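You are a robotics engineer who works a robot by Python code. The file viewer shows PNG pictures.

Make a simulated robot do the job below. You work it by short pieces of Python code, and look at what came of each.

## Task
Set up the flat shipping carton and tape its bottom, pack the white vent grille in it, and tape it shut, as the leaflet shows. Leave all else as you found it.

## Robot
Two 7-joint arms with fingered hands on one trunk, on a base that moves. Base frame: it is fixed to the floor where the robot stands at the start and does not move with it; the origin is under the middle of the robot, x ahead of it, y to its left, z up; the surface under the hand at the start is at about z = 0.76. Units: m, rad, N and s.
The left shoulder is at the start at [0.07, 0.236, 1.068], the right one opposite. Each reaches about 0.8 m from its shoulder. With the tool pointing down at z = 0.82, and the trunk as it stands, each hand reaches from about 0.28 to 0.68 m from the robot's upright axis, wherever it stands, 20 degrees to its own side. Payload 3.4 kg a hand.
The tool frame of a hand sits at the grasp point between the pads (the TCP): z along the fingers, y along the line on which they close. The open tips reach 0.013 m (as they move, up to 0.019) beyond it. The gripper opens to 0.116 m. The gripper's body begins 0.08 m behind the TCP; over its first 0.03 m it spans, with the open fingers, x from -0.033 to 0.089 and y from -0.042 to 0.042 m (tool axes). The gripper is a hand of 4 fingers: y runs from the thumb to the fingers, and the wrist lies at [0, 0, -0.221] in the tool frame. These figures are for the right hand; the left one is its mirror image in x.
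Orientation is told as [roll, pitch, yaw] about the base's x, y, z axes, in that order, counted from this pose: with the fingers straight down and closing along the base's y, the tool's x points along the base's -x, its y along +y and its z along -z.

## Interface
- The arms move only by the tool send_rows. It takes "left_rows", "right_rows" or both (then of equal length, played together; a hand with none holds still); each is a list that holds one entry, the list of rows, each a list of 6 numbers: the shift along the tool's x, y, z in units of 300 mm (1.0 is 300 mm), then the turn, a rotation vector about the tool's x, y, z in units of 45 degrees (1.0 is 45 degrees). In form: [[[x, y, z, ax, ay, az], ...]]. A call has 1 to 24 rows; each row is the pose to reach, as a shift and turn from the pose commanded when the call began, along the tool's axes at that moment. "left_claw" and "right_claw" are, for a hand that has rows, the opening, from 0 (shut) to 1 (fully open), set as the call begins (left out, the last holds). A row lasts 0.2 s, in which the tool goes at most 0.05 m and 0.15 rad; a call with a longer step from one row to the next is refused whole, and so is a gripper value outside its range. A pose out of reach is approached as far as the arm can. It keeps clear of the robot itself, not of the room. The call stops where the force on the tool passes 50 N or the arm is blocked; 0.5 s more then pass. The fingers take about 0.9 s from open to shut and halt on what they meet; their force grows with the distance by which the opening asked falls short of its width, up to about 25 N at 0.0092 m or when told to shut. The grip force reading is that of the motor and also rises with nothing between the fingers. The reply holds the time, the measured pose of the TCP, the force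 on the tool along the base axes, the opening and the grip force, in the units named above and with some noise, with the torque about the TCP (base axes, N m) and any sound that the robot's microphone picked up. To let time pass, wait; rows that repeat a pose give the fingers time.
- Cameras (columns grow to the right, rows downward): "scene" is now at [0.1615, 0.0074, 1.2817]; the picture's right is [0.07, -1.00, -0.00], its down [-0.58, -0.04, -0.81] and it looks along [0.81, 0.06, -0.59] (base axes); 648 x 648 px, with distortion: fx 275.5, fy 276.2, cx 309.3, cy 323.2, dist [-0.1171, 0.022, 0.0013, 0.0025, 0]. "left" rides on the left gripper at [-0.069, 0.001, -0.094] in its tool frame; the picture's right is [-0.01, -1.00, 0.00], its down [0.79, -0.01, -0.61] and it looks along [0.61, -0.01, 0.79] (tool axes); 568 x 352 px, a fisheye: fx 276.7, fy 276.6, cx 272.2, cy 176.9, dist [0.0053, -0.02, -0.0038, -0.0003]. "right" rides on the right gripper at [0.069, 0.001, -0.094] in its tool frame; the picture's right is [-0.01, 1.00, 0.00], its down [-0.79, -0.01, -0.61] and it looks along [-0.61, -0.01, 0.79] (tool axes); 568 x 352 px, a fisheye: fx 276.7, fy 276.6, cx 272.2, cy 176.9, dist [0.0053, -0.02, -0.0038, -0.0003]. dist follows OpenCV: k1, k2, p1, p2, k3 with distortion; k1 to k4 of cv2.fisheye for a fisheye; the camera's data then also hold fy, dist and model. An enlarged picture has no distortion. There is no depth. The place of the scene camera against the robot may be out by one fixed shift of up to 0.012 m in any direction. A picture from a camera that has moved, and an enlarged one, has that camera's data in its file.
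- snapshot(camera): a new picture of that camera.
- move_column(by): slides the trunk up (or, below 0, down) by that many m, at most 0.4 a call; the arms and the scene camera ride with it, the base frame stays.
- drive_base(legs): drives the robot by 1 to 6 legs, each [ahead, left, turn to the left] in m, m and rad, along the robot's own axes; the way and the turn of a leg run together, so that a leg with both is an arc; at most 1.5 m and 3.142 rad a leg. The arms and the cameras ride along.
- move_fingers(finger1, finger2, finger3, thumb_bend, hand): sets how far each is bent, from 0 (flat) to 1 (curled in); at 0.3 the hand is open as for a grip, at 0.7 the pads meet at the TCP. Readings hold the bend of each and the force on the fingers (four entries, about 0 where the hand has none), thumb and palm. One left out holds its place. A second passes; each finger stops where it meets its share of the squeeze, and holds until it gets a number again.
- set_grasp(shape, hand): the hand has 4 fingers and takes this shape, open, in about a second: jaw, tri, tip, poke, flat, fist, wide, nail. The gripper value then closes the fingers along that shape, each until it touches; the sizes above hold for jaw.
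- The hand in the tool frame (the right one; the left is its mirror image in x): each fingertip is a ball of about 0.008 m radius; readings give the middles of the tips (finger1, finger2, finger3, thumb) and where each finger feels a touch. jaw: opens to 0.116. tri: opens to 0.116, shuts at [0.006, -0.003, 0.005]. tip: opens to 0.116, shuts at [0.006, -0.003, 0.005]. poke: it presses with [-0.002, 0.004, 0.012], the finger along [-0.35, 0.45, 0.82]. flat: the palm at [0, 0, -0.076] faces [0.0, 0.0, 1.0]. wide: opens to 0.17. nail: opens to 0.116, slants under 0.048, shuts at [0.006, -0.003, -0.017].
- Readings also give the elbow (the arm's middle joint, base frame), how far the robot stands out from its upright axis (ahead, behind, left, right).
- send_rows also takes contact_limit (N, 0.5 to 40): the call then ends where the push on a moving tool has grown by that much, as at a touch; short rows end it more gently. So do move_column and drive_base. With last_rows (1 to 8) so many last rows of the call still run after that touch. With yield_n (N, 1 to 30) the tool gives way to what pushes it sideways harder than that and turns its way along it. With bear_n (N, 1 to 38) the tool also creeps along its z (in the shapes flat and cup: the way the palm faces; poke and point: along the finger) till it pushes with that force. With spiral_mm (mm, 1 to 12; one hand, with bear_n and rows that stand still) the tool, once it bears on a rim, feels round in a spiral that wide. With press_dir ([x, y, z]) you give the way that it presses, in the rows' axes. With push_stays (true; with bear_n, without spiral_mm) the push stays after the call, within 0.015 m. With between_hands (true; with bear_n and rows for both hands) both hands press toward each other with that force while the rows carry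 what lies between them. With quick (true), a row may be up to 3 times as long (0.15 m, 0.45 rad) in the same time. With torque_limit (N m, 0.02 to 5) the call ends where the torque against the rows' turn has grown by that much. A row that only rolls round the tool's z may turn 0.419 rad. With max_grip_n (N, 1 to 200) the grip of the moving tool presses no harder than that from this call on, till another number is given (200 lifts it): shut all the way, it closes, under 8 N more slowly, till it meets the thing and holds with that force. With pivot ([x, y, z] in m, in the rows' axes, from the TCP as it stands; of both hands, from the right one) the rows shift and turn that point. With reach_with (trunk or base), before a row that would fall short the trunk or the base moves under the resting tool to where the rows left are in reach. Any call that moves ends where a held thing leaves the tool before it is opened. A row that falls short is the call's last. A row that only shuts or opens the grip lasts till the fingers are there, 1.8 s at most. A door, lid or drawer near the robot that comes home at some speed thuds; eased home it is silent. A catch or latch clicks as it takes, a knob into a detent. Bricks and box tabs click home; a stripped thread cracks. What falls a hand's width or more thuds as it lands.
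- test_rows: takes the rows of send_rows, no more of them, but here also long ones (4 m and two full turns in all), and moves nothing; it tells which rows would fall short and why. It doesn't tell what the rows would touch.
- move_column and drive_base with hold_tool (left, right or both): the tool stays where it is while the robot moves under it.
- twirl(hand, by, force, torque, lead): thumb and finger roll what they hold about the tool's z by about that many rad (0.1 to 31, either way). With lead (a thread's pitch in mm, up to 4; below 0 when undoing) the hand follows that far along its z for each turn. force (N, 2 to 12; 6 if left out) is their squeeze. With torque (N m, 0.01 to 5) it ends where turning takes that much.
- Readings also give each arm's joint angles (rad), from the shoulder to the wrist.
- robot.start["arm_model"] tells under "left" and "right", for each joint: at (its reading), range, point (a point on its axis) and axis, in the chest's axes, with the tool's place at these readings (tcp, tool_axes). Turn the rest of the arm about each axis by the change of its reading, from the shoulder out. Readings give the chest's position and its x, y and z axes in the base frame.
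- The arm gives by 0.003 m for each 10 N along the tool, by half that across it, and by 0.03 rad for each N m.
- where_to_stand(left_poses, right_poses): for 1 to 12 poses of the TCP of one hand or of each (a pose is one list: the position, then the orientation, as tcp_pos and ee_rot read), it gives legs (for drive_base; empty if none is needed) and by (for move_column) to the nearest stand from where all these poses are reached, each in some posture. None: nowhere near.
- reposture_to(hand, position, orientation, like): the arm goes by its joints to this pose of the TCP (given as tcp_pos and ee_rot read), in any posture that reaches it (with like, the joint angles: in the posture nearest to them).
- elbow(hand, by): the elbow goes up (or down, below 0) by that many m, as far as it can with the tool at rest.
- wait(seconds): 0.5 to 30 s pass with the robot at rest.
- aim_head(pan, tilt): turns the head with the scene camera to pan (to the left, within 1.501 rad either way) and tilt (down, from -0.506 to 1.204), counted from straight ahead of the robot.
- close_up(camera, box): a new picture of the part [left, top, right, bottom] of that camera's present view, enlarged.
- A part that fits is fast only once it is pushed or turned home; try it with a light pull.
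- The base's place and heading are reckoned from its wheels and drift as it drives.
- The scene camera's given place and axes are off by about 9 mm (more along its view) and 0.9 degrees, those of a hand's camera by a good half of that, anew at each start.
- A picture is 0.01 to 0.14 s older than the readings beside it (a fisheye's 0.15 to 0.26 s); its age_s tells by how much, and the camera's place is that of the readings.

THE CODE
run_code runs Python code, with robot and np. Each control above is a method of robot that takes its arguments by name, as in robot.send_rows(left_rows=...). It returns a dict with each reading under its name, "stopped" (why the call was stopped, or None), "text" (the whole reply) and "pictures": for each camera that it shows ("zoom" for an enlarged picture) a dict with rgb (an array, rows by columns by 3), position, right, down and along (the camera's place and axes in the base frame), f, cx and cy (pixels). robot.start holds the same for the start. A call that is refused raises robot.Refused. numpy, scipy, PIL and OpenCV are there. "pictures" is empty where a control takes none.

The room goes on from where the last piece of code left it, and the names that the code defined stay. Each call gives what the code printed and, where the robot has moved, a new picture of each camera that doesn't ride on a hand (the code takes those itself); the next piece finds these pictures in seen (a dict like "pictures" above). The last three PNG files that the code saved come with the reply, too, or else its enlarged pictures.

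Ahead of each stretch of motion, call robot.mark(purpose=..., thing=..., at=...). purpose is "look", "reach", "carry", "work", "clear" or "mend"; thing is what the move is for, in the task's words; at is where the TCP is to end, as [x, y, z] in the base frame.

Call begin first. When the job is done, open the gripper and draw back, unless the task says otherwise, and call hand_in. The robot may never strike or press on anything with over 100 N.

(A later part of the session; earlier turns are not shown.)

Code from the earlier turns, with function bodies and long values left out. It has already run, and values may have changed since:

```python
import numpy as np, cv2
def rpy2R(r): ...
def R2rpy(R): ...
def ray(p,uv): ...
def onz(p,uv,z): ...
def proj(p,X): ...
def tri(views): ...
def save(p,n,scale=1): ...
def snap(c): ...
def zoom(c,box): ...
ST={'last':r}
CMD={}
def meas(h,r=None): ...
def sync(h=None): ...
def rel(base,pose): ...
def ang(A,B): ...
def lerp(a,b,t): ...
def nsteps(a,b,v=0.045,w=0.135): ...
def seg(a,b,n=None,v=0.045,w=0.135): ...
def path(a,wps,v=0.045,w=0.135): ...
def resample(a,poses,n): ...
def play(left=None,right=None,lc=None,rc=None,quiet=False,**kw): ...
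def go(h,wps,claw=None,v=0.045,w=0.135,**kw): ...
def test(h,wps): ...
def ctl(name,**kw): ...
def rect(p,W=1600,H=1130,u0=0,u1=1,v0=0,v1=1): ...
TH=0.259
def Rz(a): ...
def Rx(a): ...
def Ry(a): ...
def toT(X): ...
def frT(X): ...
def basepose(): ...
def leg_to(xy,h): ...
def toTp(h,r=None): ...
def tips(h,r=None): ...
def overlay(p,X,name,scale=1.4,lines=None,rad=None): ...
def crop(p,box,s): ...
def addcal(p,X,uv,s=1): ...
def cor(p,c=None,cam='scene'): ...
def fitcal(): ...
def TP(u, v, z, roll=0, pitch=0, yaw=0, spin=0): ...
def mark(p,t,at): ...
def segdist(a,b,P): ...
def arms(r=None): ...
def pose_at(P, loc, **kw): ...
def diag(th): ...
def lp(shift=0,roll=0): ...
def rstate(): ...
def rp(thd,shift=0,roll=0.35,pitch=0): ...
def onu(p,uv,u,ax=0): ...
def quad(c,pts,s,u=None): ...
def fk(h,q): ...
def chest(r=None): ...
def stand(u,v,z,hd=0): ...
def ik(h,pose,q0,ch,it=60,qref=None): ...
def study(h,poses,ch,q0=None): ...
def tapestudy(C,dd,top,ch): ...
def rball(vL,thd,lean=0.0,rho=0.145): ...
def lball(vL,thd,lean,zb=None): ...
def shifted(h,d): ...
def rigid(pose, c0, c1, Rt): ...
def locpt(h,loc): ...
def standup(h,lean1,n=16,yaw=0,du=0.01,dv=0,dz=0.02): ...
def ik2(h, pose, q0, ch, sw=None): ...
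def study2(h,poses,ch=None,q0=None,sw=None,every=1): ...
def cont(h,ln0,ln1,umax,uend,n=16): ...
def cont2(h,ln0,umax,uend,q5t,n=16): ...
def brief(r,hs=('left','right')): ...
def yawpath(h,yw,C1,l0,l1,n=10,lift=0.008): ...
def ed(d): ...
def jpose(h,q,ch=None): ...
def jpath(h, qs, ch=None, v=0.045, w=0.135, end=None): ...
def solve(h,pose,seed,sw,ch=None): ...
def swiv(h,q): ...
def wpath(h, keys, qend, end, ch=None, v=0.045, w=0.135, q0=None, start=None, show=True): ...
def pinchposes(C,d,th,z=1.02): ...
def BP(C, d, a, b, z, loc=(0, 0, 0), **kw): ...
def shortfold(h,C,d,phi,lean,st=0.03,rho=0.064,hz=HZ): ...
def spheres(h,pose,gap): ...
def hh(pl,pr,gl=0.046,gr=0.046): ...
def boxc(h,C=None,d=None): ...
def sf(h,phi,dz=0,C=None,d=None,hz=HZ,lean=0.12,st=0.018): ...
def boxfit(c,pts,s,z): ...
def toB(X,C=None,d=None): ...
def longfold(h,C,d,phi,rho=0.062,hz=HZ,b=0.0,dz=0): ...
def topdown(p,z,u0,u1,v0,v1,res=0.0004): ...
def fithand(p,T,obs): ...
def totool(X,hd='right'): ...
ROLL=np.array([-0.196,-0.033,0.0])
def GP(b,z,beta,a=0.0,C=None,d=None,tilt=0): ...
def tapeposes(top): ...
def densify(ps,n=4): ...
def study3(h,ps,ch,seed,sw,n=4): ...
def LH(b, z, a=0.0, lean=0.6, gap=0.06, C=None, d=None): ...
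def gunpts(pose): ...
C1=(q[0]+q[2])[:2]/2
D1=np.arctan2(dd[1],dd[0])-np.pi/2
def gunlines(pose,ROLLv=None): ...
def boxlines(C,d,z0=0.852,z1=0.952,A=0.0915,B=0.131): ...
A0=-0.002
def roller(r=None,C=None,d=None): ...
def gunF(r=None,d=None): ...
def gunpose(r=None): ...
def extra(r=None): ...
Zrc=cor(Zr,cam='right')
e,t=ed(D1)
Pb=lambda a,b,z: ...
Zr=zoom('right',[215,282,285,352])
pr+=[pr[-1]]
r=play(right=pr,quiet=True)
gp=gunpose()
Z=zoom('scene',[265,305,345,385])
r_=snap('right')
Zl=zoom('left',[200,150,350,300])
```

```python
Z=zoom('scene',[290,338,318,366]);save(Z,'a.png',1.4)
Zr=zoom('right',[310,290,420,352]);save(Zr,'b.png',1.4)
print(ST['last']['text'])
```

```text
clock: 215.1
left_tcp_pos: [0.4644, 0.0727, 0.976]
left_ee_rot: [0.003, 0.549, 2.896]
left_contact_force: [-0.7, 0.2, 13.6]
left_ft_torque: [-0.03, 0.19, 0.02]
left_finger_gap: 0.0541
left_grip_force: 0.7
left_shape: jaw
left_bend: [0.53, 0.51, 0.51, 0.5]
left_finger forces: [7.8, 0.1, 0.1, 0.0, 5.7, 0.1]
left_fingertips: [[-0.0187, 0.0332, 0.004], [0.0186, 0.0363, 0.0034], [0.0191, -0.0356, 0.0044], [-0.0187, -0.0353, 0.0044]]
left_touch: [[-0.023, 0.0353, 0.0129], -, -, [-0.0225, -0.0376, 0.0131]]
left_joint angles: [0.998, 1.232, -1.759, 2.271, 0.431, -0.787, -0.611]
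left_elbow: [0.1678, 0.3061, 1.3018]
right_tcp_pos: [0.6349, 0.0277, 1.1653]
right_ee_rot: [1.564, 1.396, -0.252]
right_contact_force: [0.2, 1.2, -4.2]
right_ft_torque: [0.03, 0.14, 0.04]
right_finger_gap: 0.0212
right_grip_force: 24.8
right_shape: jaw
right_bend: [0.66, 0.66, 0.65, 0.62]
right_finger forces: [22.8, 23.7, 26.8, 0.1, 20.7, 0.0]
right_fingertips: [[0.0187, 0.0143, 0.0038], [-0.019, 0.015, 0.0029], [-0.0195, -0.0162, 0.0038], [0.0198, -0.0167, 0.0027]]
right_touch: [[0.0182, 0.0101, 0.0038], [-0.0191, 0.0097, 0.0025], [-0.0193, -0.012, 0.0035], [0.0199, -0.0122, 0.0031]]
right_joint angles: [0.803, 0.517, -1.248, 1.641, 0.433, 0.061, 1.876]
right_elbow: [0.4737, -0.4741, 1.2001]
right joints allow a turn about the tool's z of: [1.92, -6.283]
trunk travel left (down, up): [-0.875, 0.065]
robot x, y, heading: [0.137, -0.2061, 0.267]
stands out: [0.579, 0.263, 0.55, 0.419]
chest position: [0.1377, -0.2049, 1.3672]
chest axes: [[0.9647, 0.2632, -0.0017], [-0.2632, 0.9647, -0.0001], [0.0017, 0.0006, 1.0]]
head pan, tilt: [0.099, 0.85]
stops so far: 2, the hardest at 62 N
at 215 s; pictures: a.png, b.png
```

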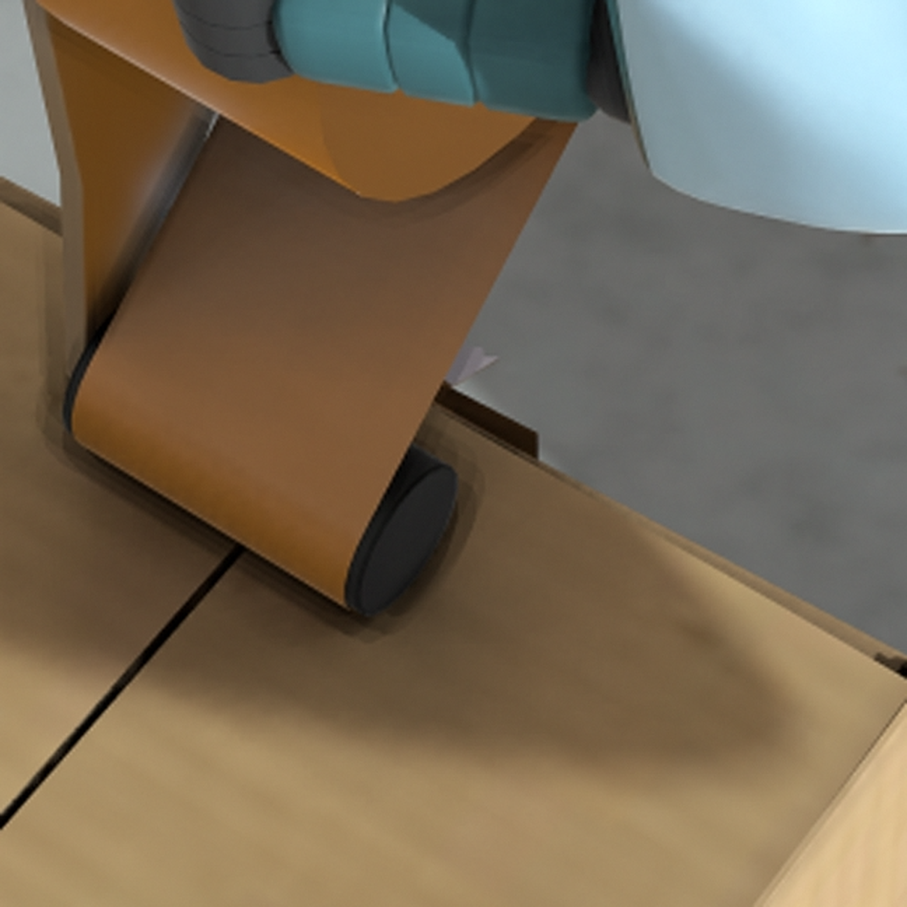

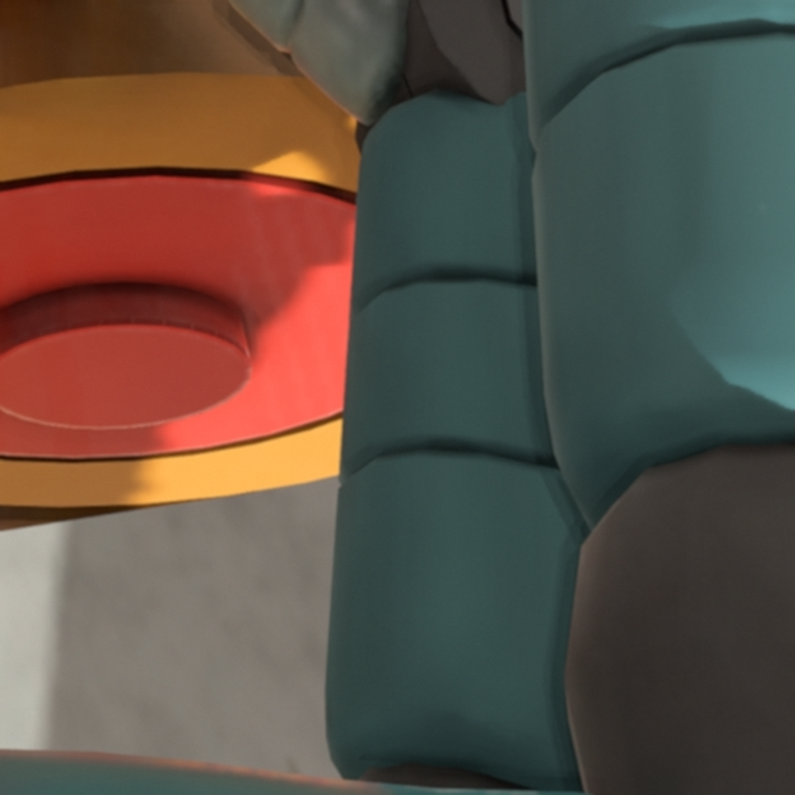

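```python
mark('work','tape the carton bottom with the tape gun',GP(-0.11,0.960,77,A0)[0])
pr=[GP(-0.109,0.9625,78,A0),GP(-0.111,0.9605,77,A0),GP(-0.111,0.9605,77,A0),GP(-0.111,0.9605,77,A0)]
r=play(right=pr,quiet=True);gunF();print(r['stopped']);extra()
gp=gunpose();print(toB(toT(gp[0]+gp[1]@ROLL)))
Z=zoom('scene',[285,335,321,371]);save(Z,'a.png',1.4)
Zl=zoom('left',[200,150,350,300]);save(Zl,'c.png',1.4)
```

```text
roller [-0.0036 -0.1063  0.9657] F(e,t,z) [-0.6  0.4  8.4] T(e,t,z) [0.24 0.07 0.01] | left F [ 0.5 -2.1 13.5] ff [22.3, 23.9, 27.0, 0.0, 19.0] tips y [ 0.0143  0.015  -0.0162 -0.0175]
None
  | left_mean force: [1.94, 0.22, 12.72]
  | right_mean force: [-0.88, 0.38, 3.67]
[[-0.0036 -0.1098  0.9659]]
at 216 s; pictures: scene, a.png, c.png
```

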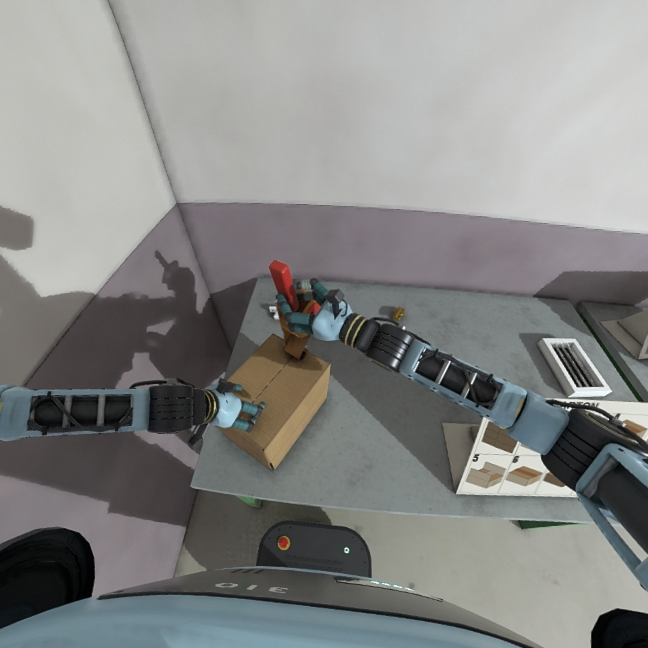

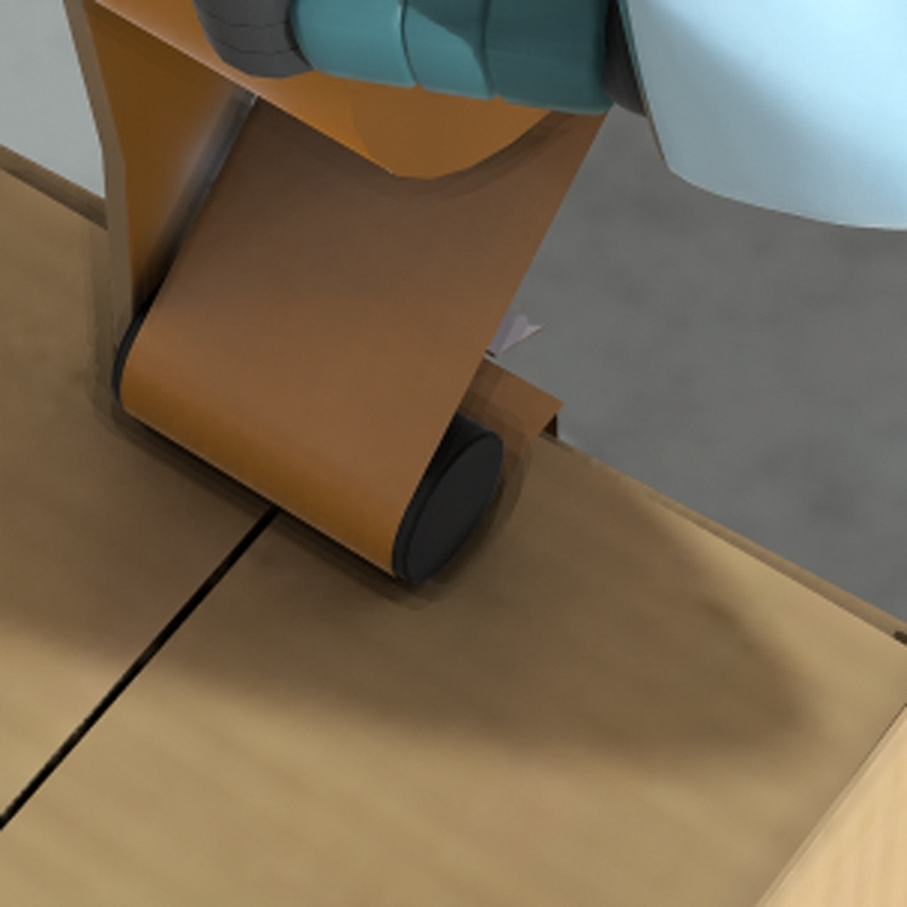

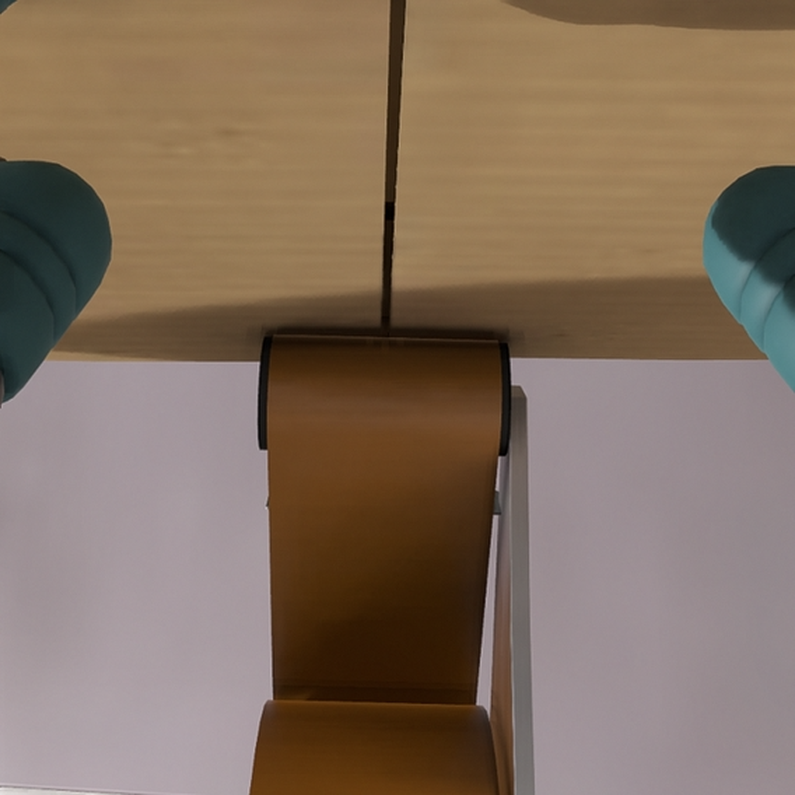

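```python
runA=path(CMD['right'],[GP(-0.05,0.961,70,A0),GP(0.02,0.960,62,A0)],v=0.012)
print(len(runA),test('right',runA)[:900])
print(test('right',runA+path(runA[-1],[GP(0.08,0.96,48,A0),GP(0.131,0.958,35,A0)],v=0.03))[:900])
arms();print(swiv('right',np.array(ST['last']['right_joint angles'])))
for sw in (1.2,1.4,1.57):study2('right',runA,sw=sw,every=3)
```

```text
17 every row is in reach
right fingertips at the last pose, as now bent (base frame): [[0.463, 0.075, 1.177], [0.479, 0.07, 1.143], [0.453, 0.077, 1.129], [0.435, 0.081, 1.162]]
Traceback (most recent call last):
  File "code108", line 3, in <module>
    print(test('right',runA+path(runA[-1],[GP(0.08,0.96,48,A0),GP(0.131,0.958,35,A0)],v=0.03))[:900])
          ~~~~^^^^^^^^^^^^^^^^^^^^^^^^^^^^^^^^^^^^^^^^^^^^^^^^^^^^^^^^^^^^^^^^^^^^^^^^^^^^^^^^
  File "code4", line 73, in test
    t=robot.test_rows(**{h+'_rows':[rows]})
Refused: the rows must be a list of 1 to 24 entries
at 216 s; pictures: scene
```

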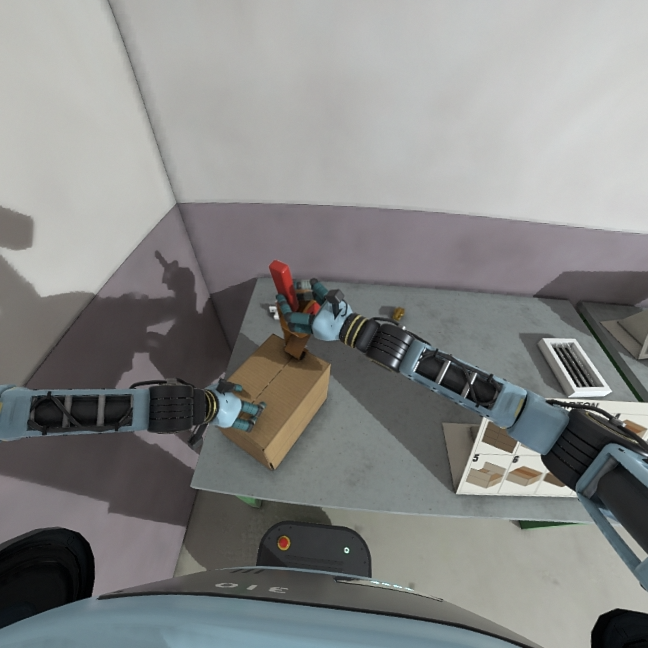

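```python
print(test('right',[GP(-0.05,0.961,70,A0),GP(0.02,0.960,62,A0),GP(0.08,0.96,48,A0),GP(0.131,0.958,35,A0)])[:900])
arms();print(swiv('right',np.array(ST['last']['right_joint angles'])))
study2('right',runA,every=2)
for sw in (1.4,1.57):study2('right',runA,sw=sw,every=3)
```

```text
right hand would fall short: row 3, 4 (row 3: the arm would meet the other arm; short by 0.09 m and 0.209 rad; another posture of the arm reaches the last pose; with reach_with the robot looks for a place from which the rows are in reach)
right fingertips at the last pose, as now bent (base frame): [[0.267, 0.124, 1.128], [0.296, 0.115, 1.106], [0.279, 0.121, 1.081], [0.248, 0.127, 1.103]]
  left tcp [ 0.1516 -0.1578  0.976 ] wrist [ 0.0505 -0.1017  1.1643] elbow [-0.0742  0.145   1.2995] leaflet d 0.519 q [0.998, 1.23, -1.759, 2.267, 0.431, -0.785, -0.611]
  right tcp [ 0.3018 -0.2438  1.1643] wrist [ 0.195  -0.4373  1.1644] elbow [ 0.0218 -0.6902  1.1976] leaflet d 0.202 q [0.801, 0.513, -1.248, 1.635, 0.415, 0.065, 1.857]
1.103587533040671
r 1 tcp [ 0.285 -0.233  1.158] err 0.000 sw 1.10 q [ 0.79  0.5  -1.29  1.66  1.27  0.07  0.94] el [ 0.02 -0.68  1.2 ] wr [ 0.18 -0.43  1.16] dL 0.207
r 3 tcp [ 0.266 -0.223  1.158] err 0.000 sw 1.10 q [ 0.79  0.5  -1.33  1.72  1.84  0.11  0.33] el [ 0.02 -0.68  1.2 ] wr [ 0.16 -0.42  1.16] dL 0.212
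r 5 tcp [ 0.248 -0.212  1.157] err 0.000 sw 1.10 q [ 0.79  0.5  -1.37  1.77  2.07  0.17  0.06] el [ 0.02 -0.68  1.2 ] wr [ 0.14 -0.41  1.16] dL 0.217
r 7 tcp [ 0.229 -0.202  1.156] err 0.000 sw 1.10 q [ 0.8   0.49 -1.41  1.81  2.17  0.24 -0.08] el [ 0.02 -0.68  1.19] wr [ 0.12 -0.4   1.16] dL 0.221
r 9 tcp [ 0.21  -0.192  1.155] err 0.000 sw 1.10 q [ 0.8   0.47 -1.47  1.84  2.21  0.3  -0.16] el [ 0.02 -0.68  1.19] wr [ 0.1  -0.39  1.15] dL 0.224
r 11 tcp [ 0.192 -0.181  1.153] err 0.000 sw 1.10 q [ 0.81  0.45 -1.52  1.87  2.24  0.37 -0.22] el [ 0.02 -0.67  1.19] wr [ 0.08 -0.37  1.15] dL 0.227
r 13 tcp [ 0.173 -0.171  1.151] err 0.000 sw 1.10 q [ 0.82  0.43 -1.57  1.9   2.25  0.45 -0.28] el [ 0.02 -0.66  1.19] wr [ 0.07 -0.36  1.15] dL 0.228
r 15 tcp [ 0.154 -0.16   1.149] err 0.000 sw 1.10 q [ 0.84  0.4  -1.63  1.92  2.26  0.52 -0.32] el [ 0.03 -0.66  1.19] wr [ 0.05 -0.35  1.15] dL 0.228
r 16 tcp [ 0.145 -0.155  1.149] err 0.000 sw 1.10 q [ 0.84  0.38 -1.66  1.92  2.26  0.55 -0.34] el [ 0.03 -0.65  1.19] wr [ 0.04 -0.35  1.15] dL 0.227
r 2 tcp [ 0.276 -0.228  1.158] err 0.000 sw 1.40 q [ 1.06  0.53 -1.62  1.69  1.72  0.3   0.68] el [ 0.05 -0.69  1.24] wr [ 0.17 -0.42  1.16] dL 0.222
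r 5 tcp [ 0.248 -0.212  1.157] err 0.000 sw 1.40 q [ 1.06  0.51 -1.68  1.77  1.94  0.37  0.4 ] el [ 0.05 -0.68  1.24] wr [ 0.14 -0.41  1.16] dL 0.229
r 8 tcp [ 0.22  -0.197  1.156] err 0.000 sw 1.40 q [ 1.08  0.48 -1.74  1.83  2.08  0.46  0.21] el [ 0.06 -0.68  1.24] wr [ 0.11 -0.39  1.16] dL 0.235
r 11 tcp [ 0.192 -0.181  1.153] err 0.000 sw 1.40 q [ 1.09  0.43 -1.8   1.87  2.16  0.56  0.07] el [ 0.06 -0.67  1.24] wr [ 0.08 -0.37  1.15] dL 0.240
r 14 tcp [ 0.163 -0.165  1.15 ] err 0.000 sw 1.40 q [ 1.1   0.37 -1.86  1.91  2.22  0.66 -0.04] el [ 0.07 -0.65  1.24] wr [ 0.06 -0.36  1.15] dL 0.244
r 16 tcp [ 0.145 -0.155  1.149] err 0.000 sw 1.40 q [ 1.11  0.32 -1.9   1.92  2.25  0.73 -0.1 ] el [ 0.07 -0.64  1.24] wr [ 0.04 -0.35  1.15] dL 0.245
r 2 tcp [ 0.276 -0.228  1.158] err 0.000 sw 1.57 q [ 1.21  0.51 -1.81  1.69  1.78  0.42  0.74] el [ 0.07 -0.68  1.27] wr [ 0.17 -0.42  1.16] dL 0.233
r 5 tcp [ 0.248 -0.212  1.157] err 0.000 sw 1.57 q [ 1.22  0.48 -1.85  1.77  1.96  0.49  0.51] el [ 0.07 -0.68  1.27] wr [ 0.14 -0.41  1.16] dL 0.241
r 8 tcp [ 0.22  -0.197  1.156] err 0.000 sw 1.57 q [ 1.23  0.44 -1.9   1.83  2.08  0.57  0.34] el [ 0.07 -0.67  1.27] wr [ 0.11 -0.39  1.16] dL 0.249
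r 11 tcp [ 0.192 -0.181  1.153] err 0.000 sw 1.57 q [ 1.24  0.39 -1.95  1.87  2.17  0.67  0.2 ] el [ 0.08 -0.66  1.27] wr [ 0.08 -0.37  1.15] dL 0.256
r 14 tcp [ 0.163 -0.165  1.15 ] err 0.000 sw 1.57 q [ 1.24  0.32 -2.    1.91  2.23  0.77  0.09] el [ 0.08 -0.64  1.27] wr [ 0.06 -0.36  1.15] dL 0.262
r 16 tcp [ 0.145 -0.155  1.149] err 0.000 sw 1.57 q [ 1.25  0.27 -2.03  1.92  2.27  0.84  0.02] el [ 0.09 -0.62  1.27] wr [ 0.04 -0.35  1.15] dL 0.265
at 216 s; pictures: scene
```

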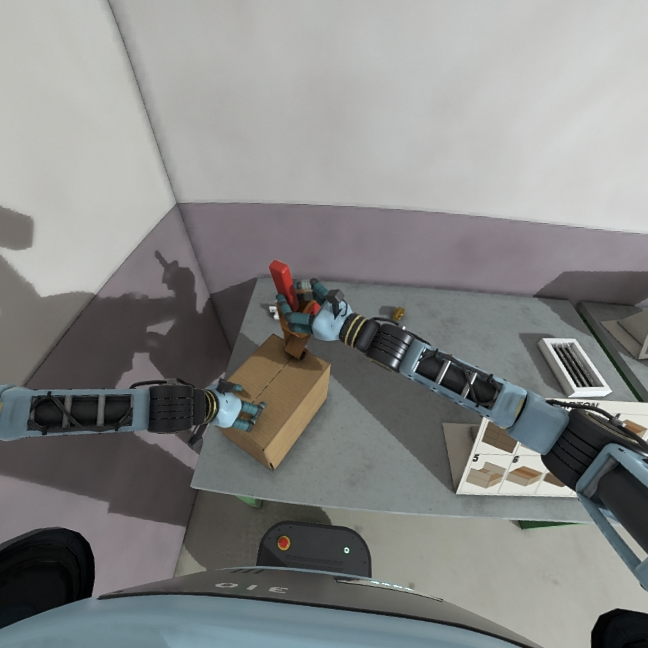

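```python
def gunsph(pose):
    S=[[-0.196,-0.033,z,0.012] for z in (-0.016,0,0.018)]
    S+=[[x,0,0,0.018] for x in np.arange(-0.03,0.1,0.015)]
    for a in np.linspace(0,2*np.pi,14,endpoint=False):
        for z in (-0.013,0.015): S+=[[-0.09+0.042*np.cos(a),0.028+0.042*np.sin(a),z,0.014]]
    S+=[[x,y,0.027,0.006] for x,y in [(-0.19,-0.033),(-0.17,-0.025),(-0.15,-0.015),(-0.12,-0.01),(-0.06,-0.01),(-0.02,-0.01),(-0.02,0.04),(-0.17,0.0),(-0.15,0.01)]]
    S=np.array(S);return pose[0]+S[:,:3]@pose[1].T,S[:,3]
def armsph(h,pose,q,ch,gap):
    A,ra=spheres(h,pose,gap);pts=fk(h,q)[2];s,el,w=[ch[0]+ch[1]@pts[i] for i in (1,3,5)]
    X=[w+(el-w)*k for k in np.linspace(0.15,1,7)]+[el+(s-el)*k for k in np.linspace(0.15,0.9,6)]
    return np.r_[A,X],np.r_[ra,[0.045]*5+[0.06]*8]
def clear(pl,ql,pr,qr,ch,gl=0.02):
    A,ra=armsph('left',pl,ql,ch,gl);B,rb=armsph('right',pr,qr,ch,0.02);G,rg=gunsph(pr)
    f=lambda A,ra,B,rb:(np.linalg.norm(A[:,None]-B[None],axis=2)-ra[:,None]-rb[None]).min()
    return round(f(A,ra,B,rb),3),round(f(A,ra,G,rg),3)
ch=chest();ql=np.array(ST['last']['left_joint angles']);qr=np.array([1.2,0.4,-1.9,1.9,2.1,0.6,0.2])
for b,be in [(0,70),(0.01,70),(0.02,70),(0.02,75),(0.02,62),(0.03,75)]:
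    p=GP(b,0.96,be,A0);print(b,be,clear(meas('left'),ql,p,ik2('right',p,qr,ch,1.4)[0],ch,0.056))
print(Rz(-TH)@meas('left')[1][:,1],ed(D1))
def LS(a,b,z,le,lt,C=None,d=None,spin=np.pi/2):
    C=C1 if C is None else C;d=D1 if d is None else d
    return BP(C,d,a,b,z,[-0.019,0,0.004],roll=-lt,pitch=le,spin=spin)
run2=[GP(0.02,0.96,68,A0),GP(0.06,0.958,55,A0),GP(0.10,0.955,42,A0),GP(0.131,0.955,35,A0),GP(0.14,0.945,28,A0),GP(0.14,0.897,22,A0),GP(0.14,0.897,42,A0),GP(0.14,0.897,62,A0)]
for (u,v,z,hd) in [(-0.35,-0.3435,1.33,0),(-0.35,-0.30,1.33,0)]:
  ch=stand(u,v,z,hd)
  for (a,b,le,lt) in [(0.066,0.06,0.45,0.2),(0.066,0.09,0.5,0.3),(0.066,0.03,0.35,0.2)]:
    pl=LS(a,b,0.963,le,lt);q,e_,s_,el,w=ik2('left',pl,ql,ch,1.6);print((u,v),(a,b,le,lt),'err %.3f'%e_,np.round(q,2),np.round(el,2),np.round(w,2))
    print('    ',[clear(pl,q,p,ik2('right',p,qr,ch,1.3)[0],ch) for p in run2])
```

```text
0 70 (np.float64(0.031), np.float64(0.041))
0.01 70 (np.float64(0.026), np.float64(0.031))
0.02 70 (np.float64(0.02), np.float64(0.021))
0.02 75 (np.float64(0.032), np.float64(0.024))
0.02 62 (np.float64(0.006), np.float64(0.009))
0.03 75 (np.float64(0.026), np.float64(0.014))
[-0.4839 -0.8751  0.0009] (array([0.4842, 0.875 , 0.    ]), array([-0.875 ,  0.4842,  0.    ]))
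(-0.35, -0.3435) (0.066, 0.06, 0.45, 0.2) err 0.000 [ 1.23  0.68 -1.53  0.94  1.97 -1.22 -1.92] [-0.06  0.04  1.26] [ 0.22 -0.01  1.17]
     [(np.float64(0.077), np.float64(0.008)), (np.float64(0.084), np.float64(0.007)), (np.float64(0.08), np.float64(0.024)), (np.float64(0.084), np.float64(0.052)), (np.float64(0.103), np.float64(0.062)), (np.float64(0.154), np.float64(0.071)), (np.float64(0.115), np.float64(0.049)), (np.float64(0.086), np.float64(0.016))]
(-0.35, -0.3435) (0.066, 0.09, 0.5, 0.3) err 0.000 [ 1.15  0.88 -1.47  1.18  2.01 -1.11 -1.92] [-0.1   0.09  1.25] [0.18 0.02 1.16]
     [(np.float64(0.082), np.float64(0.028)), (np.float64(0.077), np.float64(0.014)), (np.float64(0.094), np.float64(0.005)), (np.float64(0.099), np.float64(0.026)), (np.float64(0.117), np.float64(0.042)), (np.float64(0.123), np.float64(0.056)), (np.float64(0.092), np.float64(0.022)), (np.float64(0.079), np.float64(0.011))]
(-0.35, -0.3435) (0.066, 0.03, 0.35, 0.2) err 0.000 [ 1.27  0.57 -1.56  0.86  1.89 -1.19 -1.87] [-0.05  0.02  1.26] [ 0.24 -0.04  1.17]
     [(np.float64(0.072), np.float64(0.001)), (np.float64(0.064), np.float64(0.001)), (np.float64(0.07), np.float64(0.026)), (np.float64(0.074), np.float64(0.049)), (np.float64(0.1), np.float64(0.067)), (np.float64(0.155), np.float64(0.082)), (np.float64(0.114), np.float64(0.058)), (np.float64(0.09), np.float64(0.036))]
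(-0.35, -0.3) (0.066, 0.06, 0.45, 0.2) err 0.000 [ 1.25  0.63 -1.57  1.    1.96 -1.17 -1.82] [-0.06  0.07  1.26] [ 0.22 -0.01  1.17]
     [(np.float64(0.077), np.float64(0.008)), (np.float64(0.087), np.float64(0.007)), (np.float64(0.096), np.float64(0.024)), (np.float64(0.102), np.float64(0.053)), (np.float64(0.118), np.float64(0.062)), (np.float64(0.154), np.float64(0.071)), (np.float64(0.115), np.float64(0.049)), (np.float64(0.086), np.float64(0.016))]
(-0.35, -0.3) (0.066, 0.09, 0.5, 0.3) err 0.000 [ 1.18  0.83 -1.52  1.25  1.98 -1.04 -1.81] [-0.09  0.12  1.25] [0.18 0.02 1.16]
     [(np.float64(0.082), np.float64(0.028)), (np.float64(0.077), np.float64(0.014)), (np.float64(0.094), np.float64(0.005)), (np.float64(0.112), np.float64(0.026)), (np.float64(0.118), np.float64(0.042)), (np.float64(0.123), np.float64(0.056)), (np.float64(0.092), np.float64(0.022)), (np.float64(0.079), np.float64(0.011))]
(-0.35, -0.3) (0.066, 0.03, 0.35, 0.2) err 0.000 [ 1.29  0.51 -1.59  0.9   1.87 -1.15 -1.78] [-0.04  0.05  1.26] [ 0.24 -0.04  1.17]
     [(np.float64(0.072), np.float64(0.001)), (np.float64(0.073), np.float64(0.001)), (np.float64(0.082), np.float64(0.044)), (np.float64(0.088), np.float64(0.058)), (np.float64(0.111), np.float64(0.067)), (np.float64(0.168), np.float64(0.082)), (np.float64(0.125), np.float64(0.058)), (np.float64(0.093), np.float64(0.036))]
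at 216 s; pictures: none, as the robot has not moved
```

```python
mark('work','tape the carton bottom with the tape gun',GP(0.018,0.959,73,A0)[0])
r=ctl('elbow',hand='right',by=0.06);gunF();arms()
pr=path(CMD['right'],[GP(-0.045,0.9597,75,A0)],v=0.014)
r=play(right=pr,quiet=True);gunF();print(r['stopped'],r['right_joint angles'])
Fz=r['right_contact_force'][2]+3.4
dz=float(np.clip((Fz-6.5)*0.0007,-0.003,0.003))
if not r['stopped'] and Fz>2:
    pr=path(CMD['right'],[GP(0.018,0.9595+dz,73,A0)],v=0.014)
    r=play(right=pr,quiet=True);gunF();print(r['stopped'],dz)
arms();extra()
Z=zoom('scene',[215,305,345,435]);save(Z,'a.png',1.4)
l_=snap('left');save(l_,'b.png',1.6)
```

```text
roller [-0.0036 -0.1066  0.9656] F(e,t,z) [0.6 1.7 8.1] T(e,t,z) [ 0.23  0.05 -0.01] | left F [ 1.  -1.1 12.5] ff [22.4, 23.5, 26.9, 0.0, 18.8] tips y [ 0.0143  0.015  -0.0162 -0.0175]
  left tcp [ 0.1516 -0.1579  0.976 ] wrist [ 0.0504 -0.1018  1.1643] elbow [-0.0742  0.145   1.2995] leaflet d 0.519 q [0.997, 1.229, -1.759, 2.267, 0.429, -0.784, -0.609]
  right tcp [ 0.3022 -0.2442  1.1642] wrist [ 0.1955 -0.4376  1.1643] elbow [ 0.0554 -0.6953  1.2529] leaflet d 0.218 q [1.094, 0.548, -1.616, 1.634, 1.484, 0.274, 1.025]
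  roller [-0.0032 -0.0464  0.9648] F(e,t,z) [-0.1 -0.3  6.4] T(e,t,z) [-0.17  0.09  0.01] | left F [-0.1 -0.5 13.5] ff [20.0, 27.3, 23.3, 0.0, 22.3] tips y [ 0.0148  0.015  -0.0162 -0.0175]
None [1.04, 0.522, -1.648, 1.815, 2.04, 0.367, 0.335]
  roller [-0.0046  0.0206  0.9648] F(e,t,z) [0.7 0.1 4.8] T(e,t,z) [-0.11  0.08  0.02] | left F [ 0.2 -0.8 12.5] ff [20.3, 26.4, 23.7, 0.0, 22.1] tips y [ 0.0148  0.015  -0.0162 -0.0175]
None -6.999999999999975e-05
  left tcp [ 0.1515 -0.1578  0.976 ] wrist [ 0.0509 -0.1014  1.1645] elbow [-0.0742  0.145   1.2995] leaflet d 0.519 q [0.998, 1.23, -1.759, 2.267, 0.429, -0.785, -0.609]
  right tcp [ 0.1781 -0.1755  1.1622] wrist [ 0.0704 -0.3685  1.1633] elbow [ 0.0594 -0.6692  1.2368] leaflet d 0.239 q [1.056, 0.433, -1.765, 1.937, 2.264, 0.581, 0.054]
at 221 s; pictures: scene, a.png, b.png
```

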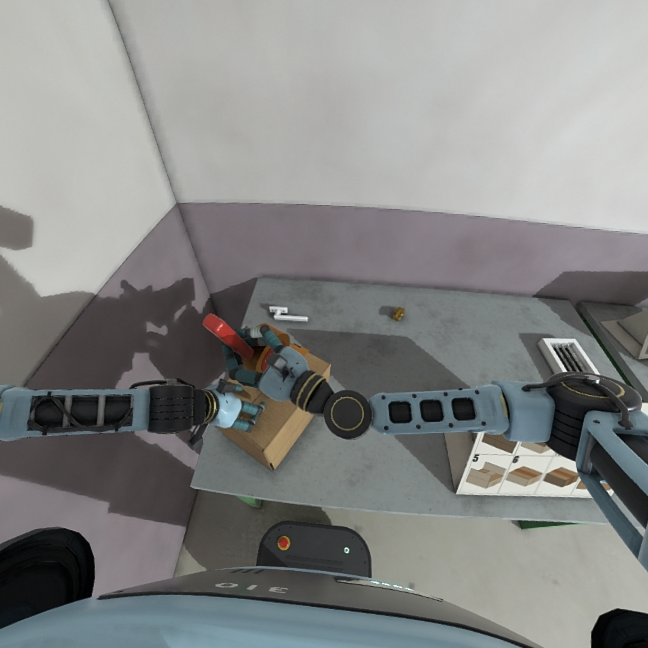

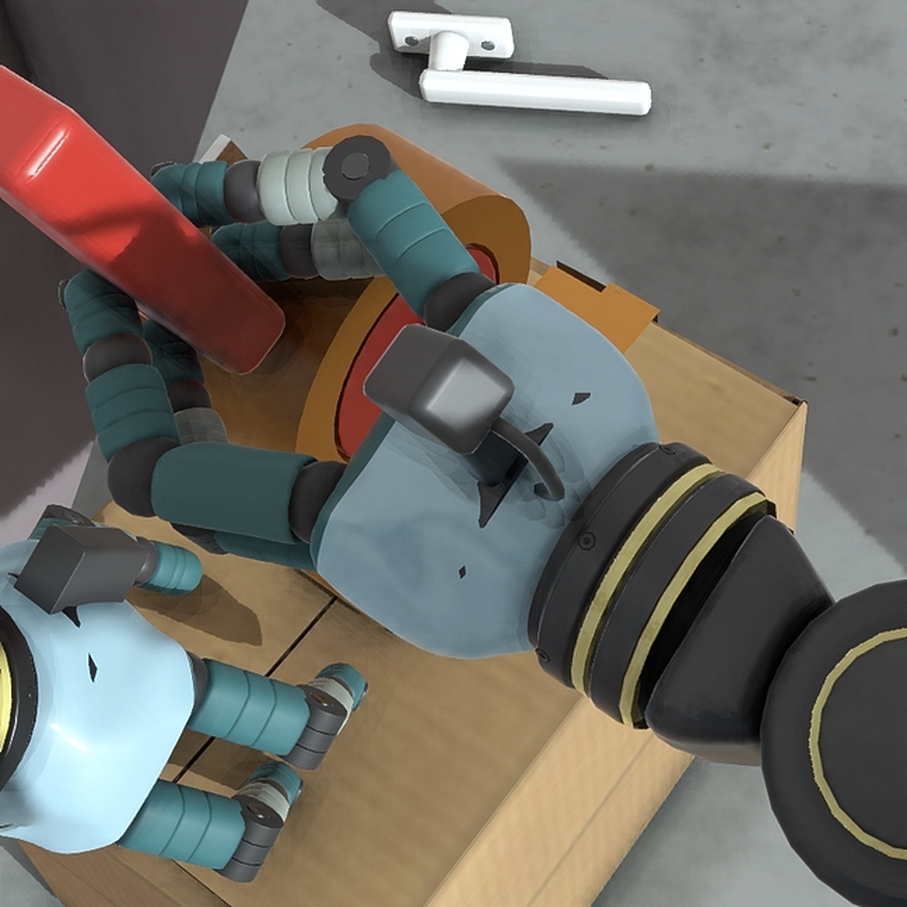

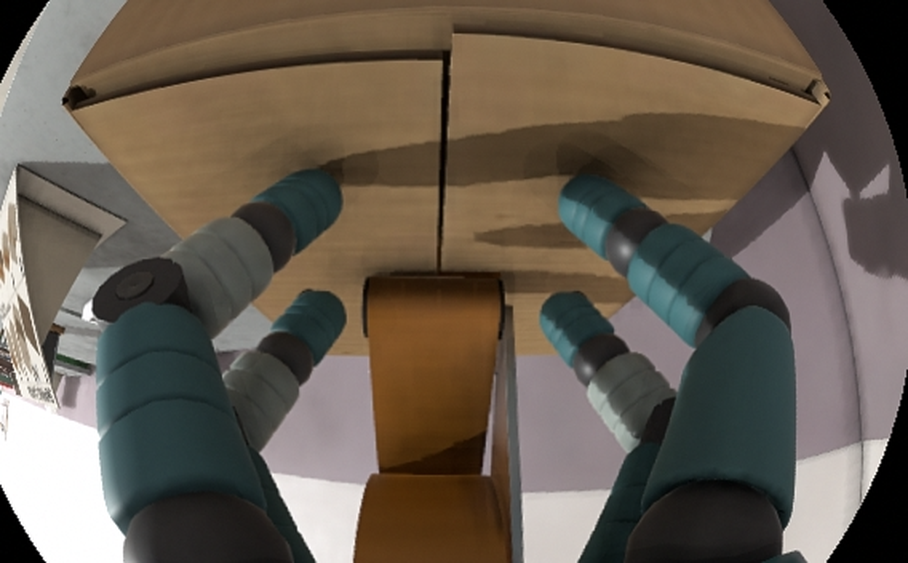

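```python
ch=chest();ql=np.array(ST['last']['left_joint angles']);qr=np.array(ST['last']['right_joint angles'])
LHOLD=LS(0.070,0.075,0.9635,0.55,0.25)
wl=[LH(0.097,0.975,a=0.008,lean=0.55),LS(0.05,0.09,0.982,0.3,0.45),LS(0.070,0.075,0.972,0.55,0.25)]
pl=path(CMD['left'],wl,v=0.03)
q=ql
for p in pl:
    q,e_,s_,el,w=ik2('left',p,q,ch);print(np.round(toB(toT(p[0]))[0],3),np.round(q,2),np.round(el,2),clear(p,q,CMD['right'],qr,ch,0.03))
print(test('left',pl)[:200])
def lowtips(h,p,gap):
    y=gap/2+0.008;T=np.array([[x,s*y,0.005] for x in (-0.019,0.019) for s in (-1,1)]);return np.round(toB(toT(p[0]+T@p[1].T)),4)
print(lowtips('left',LHOLD,0.004),lowtips('left',meas('left'),0.054))
for (u,v,z,hd) in [(-0.35,-0.32,1.368,0),(-0.34,-0.32,1.368,0),(-0.35,-0.32,1.33,0)]:
    c2=stand(u,v,z,hd)
    q2,e_,s_,el,w=ik2('left',LHOLD,q,c2,1.6);print((u,v,z),'err %.3f'%e_,np.round(q2,2),np.round(el,2),np.round(w,2))
    print('    ',[tuple(map(float,clear(LHOLD,q2,p,ik2('right',p,qr,c2,1.3)[0],c2,0.004))) for p in run2])
study2('right',run2,stand(-0.35,-0.32,1.368,0),qr,1.2)
```

```text
[0.008 0.083 0.988] [ 0.96  1.29 -1.68  2.29  0.49 -0.78 -0.68] [-0.09  0.15  1.31] (np.float64(0.029), np.float64(0.032))
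[0.023 0.08  0.99 ] [ 0.82  1.32 -1.47  2.22  0.79 -0.71 -0.93] [-0.1   0.15  1.31] (np.float64(0.036), np.float64(0.033))
[0.038 0.077 0.992] [ 0.73  1.33 -1.32  2.12  1.11 -0.68 -1.19] [-0.11  0.15  1.3 ] (np.float64(0.048), np.float64(0.028))
[0.054 0.075 0.993] [ 0.7   1.32 -1.23  2.01  1.41 -0.71 -1.43] [-0.1   0.15  1.3 ] (np.float64(0.055), np.float64(0.023))
[0.06  0.069 0.989] [ 0.81  1.26 -1.31  1.87  1.63 -0.79 -1.6 ] [-0.09  0.15  1.3 ] (np.float64(0.062), np.float64(0.02))
[0.067 0.063 0.984] [ 0.89  1.19 -1.36  1.72  1.8  -0.89 -1.73] [-0.07  0.14  1.29] (np.float64(0.073), np.float64(0.02))
[0.074 0.058 0.979] [ 0.94  1.1  -1.4   1.55  1.94 -1.01 -1.84] [-0.05  0.13  1.29] (np.float64(0.087), np.float64(0.021))
every row is in reach
left fingertips at the last pose, as now bent (base frame): [[0.475, 0.115, 0.994], [0.511, 0.108, 1.004], [0.526, 0.168, 0.966], [0.49, 0.171, 0.959]]
[[0.078  0.0748 0.9574]
 [0.061  0.0748 0.9679]
 [0.0829 0.0379 0.9655]
 [0.0659 0.0379 0.9759]] [[ 0.034   0.089   0.9617]
 [-0.036   0.089   0.9619]
 [ 0.034   0.0566  0.9816]
 [-0.036   0.0566  0.9817]]
(-0.35, -0.32, 1.368) err 0.000 [ 1.13  0.65 -1.5   0.86  2.08 -1.16 -2.04] [-0.07  0.06  1.27] [0.21 0.02 1.15]
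     [(0.089, 0.026), (0.092, 0.016), (0.099, 0.02), (0.104, 0.044), (0.12, 0.059), (0.144, 0.072), (0.11, 0.041), (0.092, 0.02)]
(-0.34, -0.32, 1.368) err 0.000 [ 1.11  0.7  -1.49  0.95  2.06 -1.14 -2.  ] [-0.07  0.07  1.27] [0.21 0.02 1.15]
     [(0.089, 0.026), (0.092, 0.016), (0.104, 0.02), (0.11, 0.044), (0.126, 0.059), (0.144, 0.072), (0.11, 0.041), (0.092, 0.02)]
(-0.35, -0.32, 1.33) err 0.000 [ 1.2   0.73 -1.51  0.99  2.07 -1.19 -1.95] [-0.07  0.08  1.25] [0.21 0.02 1.15]
     [(0.089, 0.026), (0.092, 0.016), (0.101, 0.02), (0.102, 0.044), (0.115, 0.059), (0.144, 0.072), (0.11, 0.041), (0.092, 0.02)]
r 0 tcp [ 0.162 -0.165  1.154] err 0.000 sw 1.20 q [ 0.92  0.38 -1.47  1.59  1.82  0.21  0.35] el [-0.07 -0.63  1.21] wr [ 0.05 -0.36  1.15] dL 0.303
r 1 tcp [ 0.09  -0.125  1.137] err 0.000 sw 1.20 q [ 0.92  0.31 -1.64  1.7   2.12  0.43 -0.21] el [-0.07 -0.61  1.2 ] wr [-0.02 -0.32  1.14] dL 0.317
r 2 tcp [ 0.021 -0.087  1.111] err 0.000 sw 1.20 q [ 0.91  0.17 -1.82  1.7   2.14  0.66 -0.48] el [-0.07 -0.57  1.2 ] wr [-0.09 -0.28  1.11] dL 0.323
r 3 tcp [-0.022 -0.063  1.094] err 0.000 sw 1.20 q [ 0.9   0.05 -1.93  1.65  2.16  0.8  -0.6 ] el [-0.07 -0.54  1.19] wr [-0.13 -0.26  1.09] dL 0.335
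r 4 tcp [-0.043 -0.051  1.066] err 0.000 sw 1.20 q [ 0.86 -0.04 -2.01  1.55  2.1   0.86 -0.65] el [-0.09 -0.52  1.18] wr [-0.15 -0.24  1.07] dL 0.349
r 5 tcp [-0.054 -0.045  1.001] err 0.000 sw 1.20 q [ 0.74 -0.14 -2.11  1.26  1.92  0.88 -0.53] el [-0.11 -0.49  1.16] wr [-0.16 -0.24  1.  ] dL 0.374
r 6 tcp [-0.014 -0.068  1.053] err 0.000 sw 1.20 q [ 0.84  0.03 -1.96  1.5   1.99  0.77 -0.32] el [-0.09 -0.54  1.18] wr [-0.12 -0.26  1.05] dL 0.341
r 7 tcp [ 0.04  -0.097  1.086] err 0.000 sw 1.20 q [ 0.87  0.18 -1.81  1.6   1.99  0.61  0.01] el [-0.08 -0.58  1.19] wr [-0.07 -0.29  1.09] dL 0.323
at 221 s; pictures: scene
```

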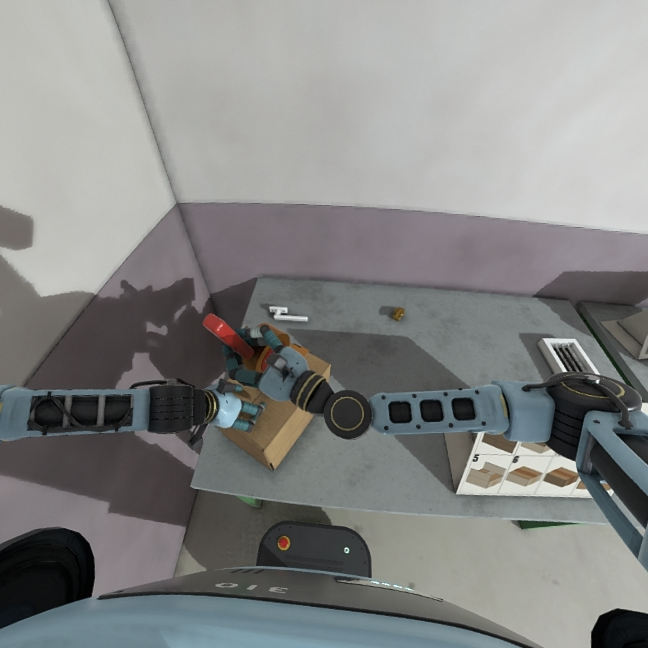

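```python
LHOLD=LS(0.069,0.075,0.9615,0.55,0.17)
wl=[LH(0.097,0.975,a=0.008,lean=0.55),LS(0.05,0.09,0.982,0.3,0.42),LS(0.069,0.076,0.973,0.55,0.17)]
pl=path(CMD['left'],wl,v=0.03)+seg(wl[-1],LHOLD,3)
mark('reach','hold the carton beside the tape',LHOLD[0])
r=play(left=pl,lc=0.05,quiet=True);gunF();print(r['stopped'],r['left_finger forces'],toB(toT(tips('left'))));arms()
Z=zoom('scene',[200,305,345,450]);save(Z,'a.png',1.4)
l_=snap('left');save(l_,'b.png',1.6)
```

```text
roller [-0.0046  0.0196  0.9642] F(e,t,z) [-0.1 -1.2  3.9] T(e,t,z) [-0.01  0.02  0.03] | left F [ 0.3 -0.1 -0.2] ff [21.1, 25.6, 24.9, 0.0, 21.4] tips y [ 0.0148  0.015  -0.0162 -0.0175]
stopped in row 3 (left hand): the held thing left the tool; the commanded pose is now the measured one [0.0, 0.0, 0.0, 0.1, 0.0, 0.1] [[-0.0024  0.0963  0.9778]
 [-0.0039  0.0639  0.997 ]
 [ 0.0238  0.0642  0.9962]
 [ 0.0242  0.0955  0.9766]]
  left tcp [ 0.151  -0.1444  0.9904] wrist [ 0.0546 -0.0865  1.1807] elbow [-0.0876  0.1504  1.3112] leaflet d 0.533 q [1.04, 1.299, -1.756, 2.302, 0.538, -0.766, -0.691]
  right tcp [ 0.1794 -0.1755  1.1616] wrist [ 0.0719 -0.3686  1.1633] elbow [ 0.0631 -0.6654  1.235 ] leaflet d 0.236 q [1.061, 0.436, -1.766, 1.944, 2.274, 0.581, 0.047]
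at 222 s; pictures: scene, a.png, b.png
```

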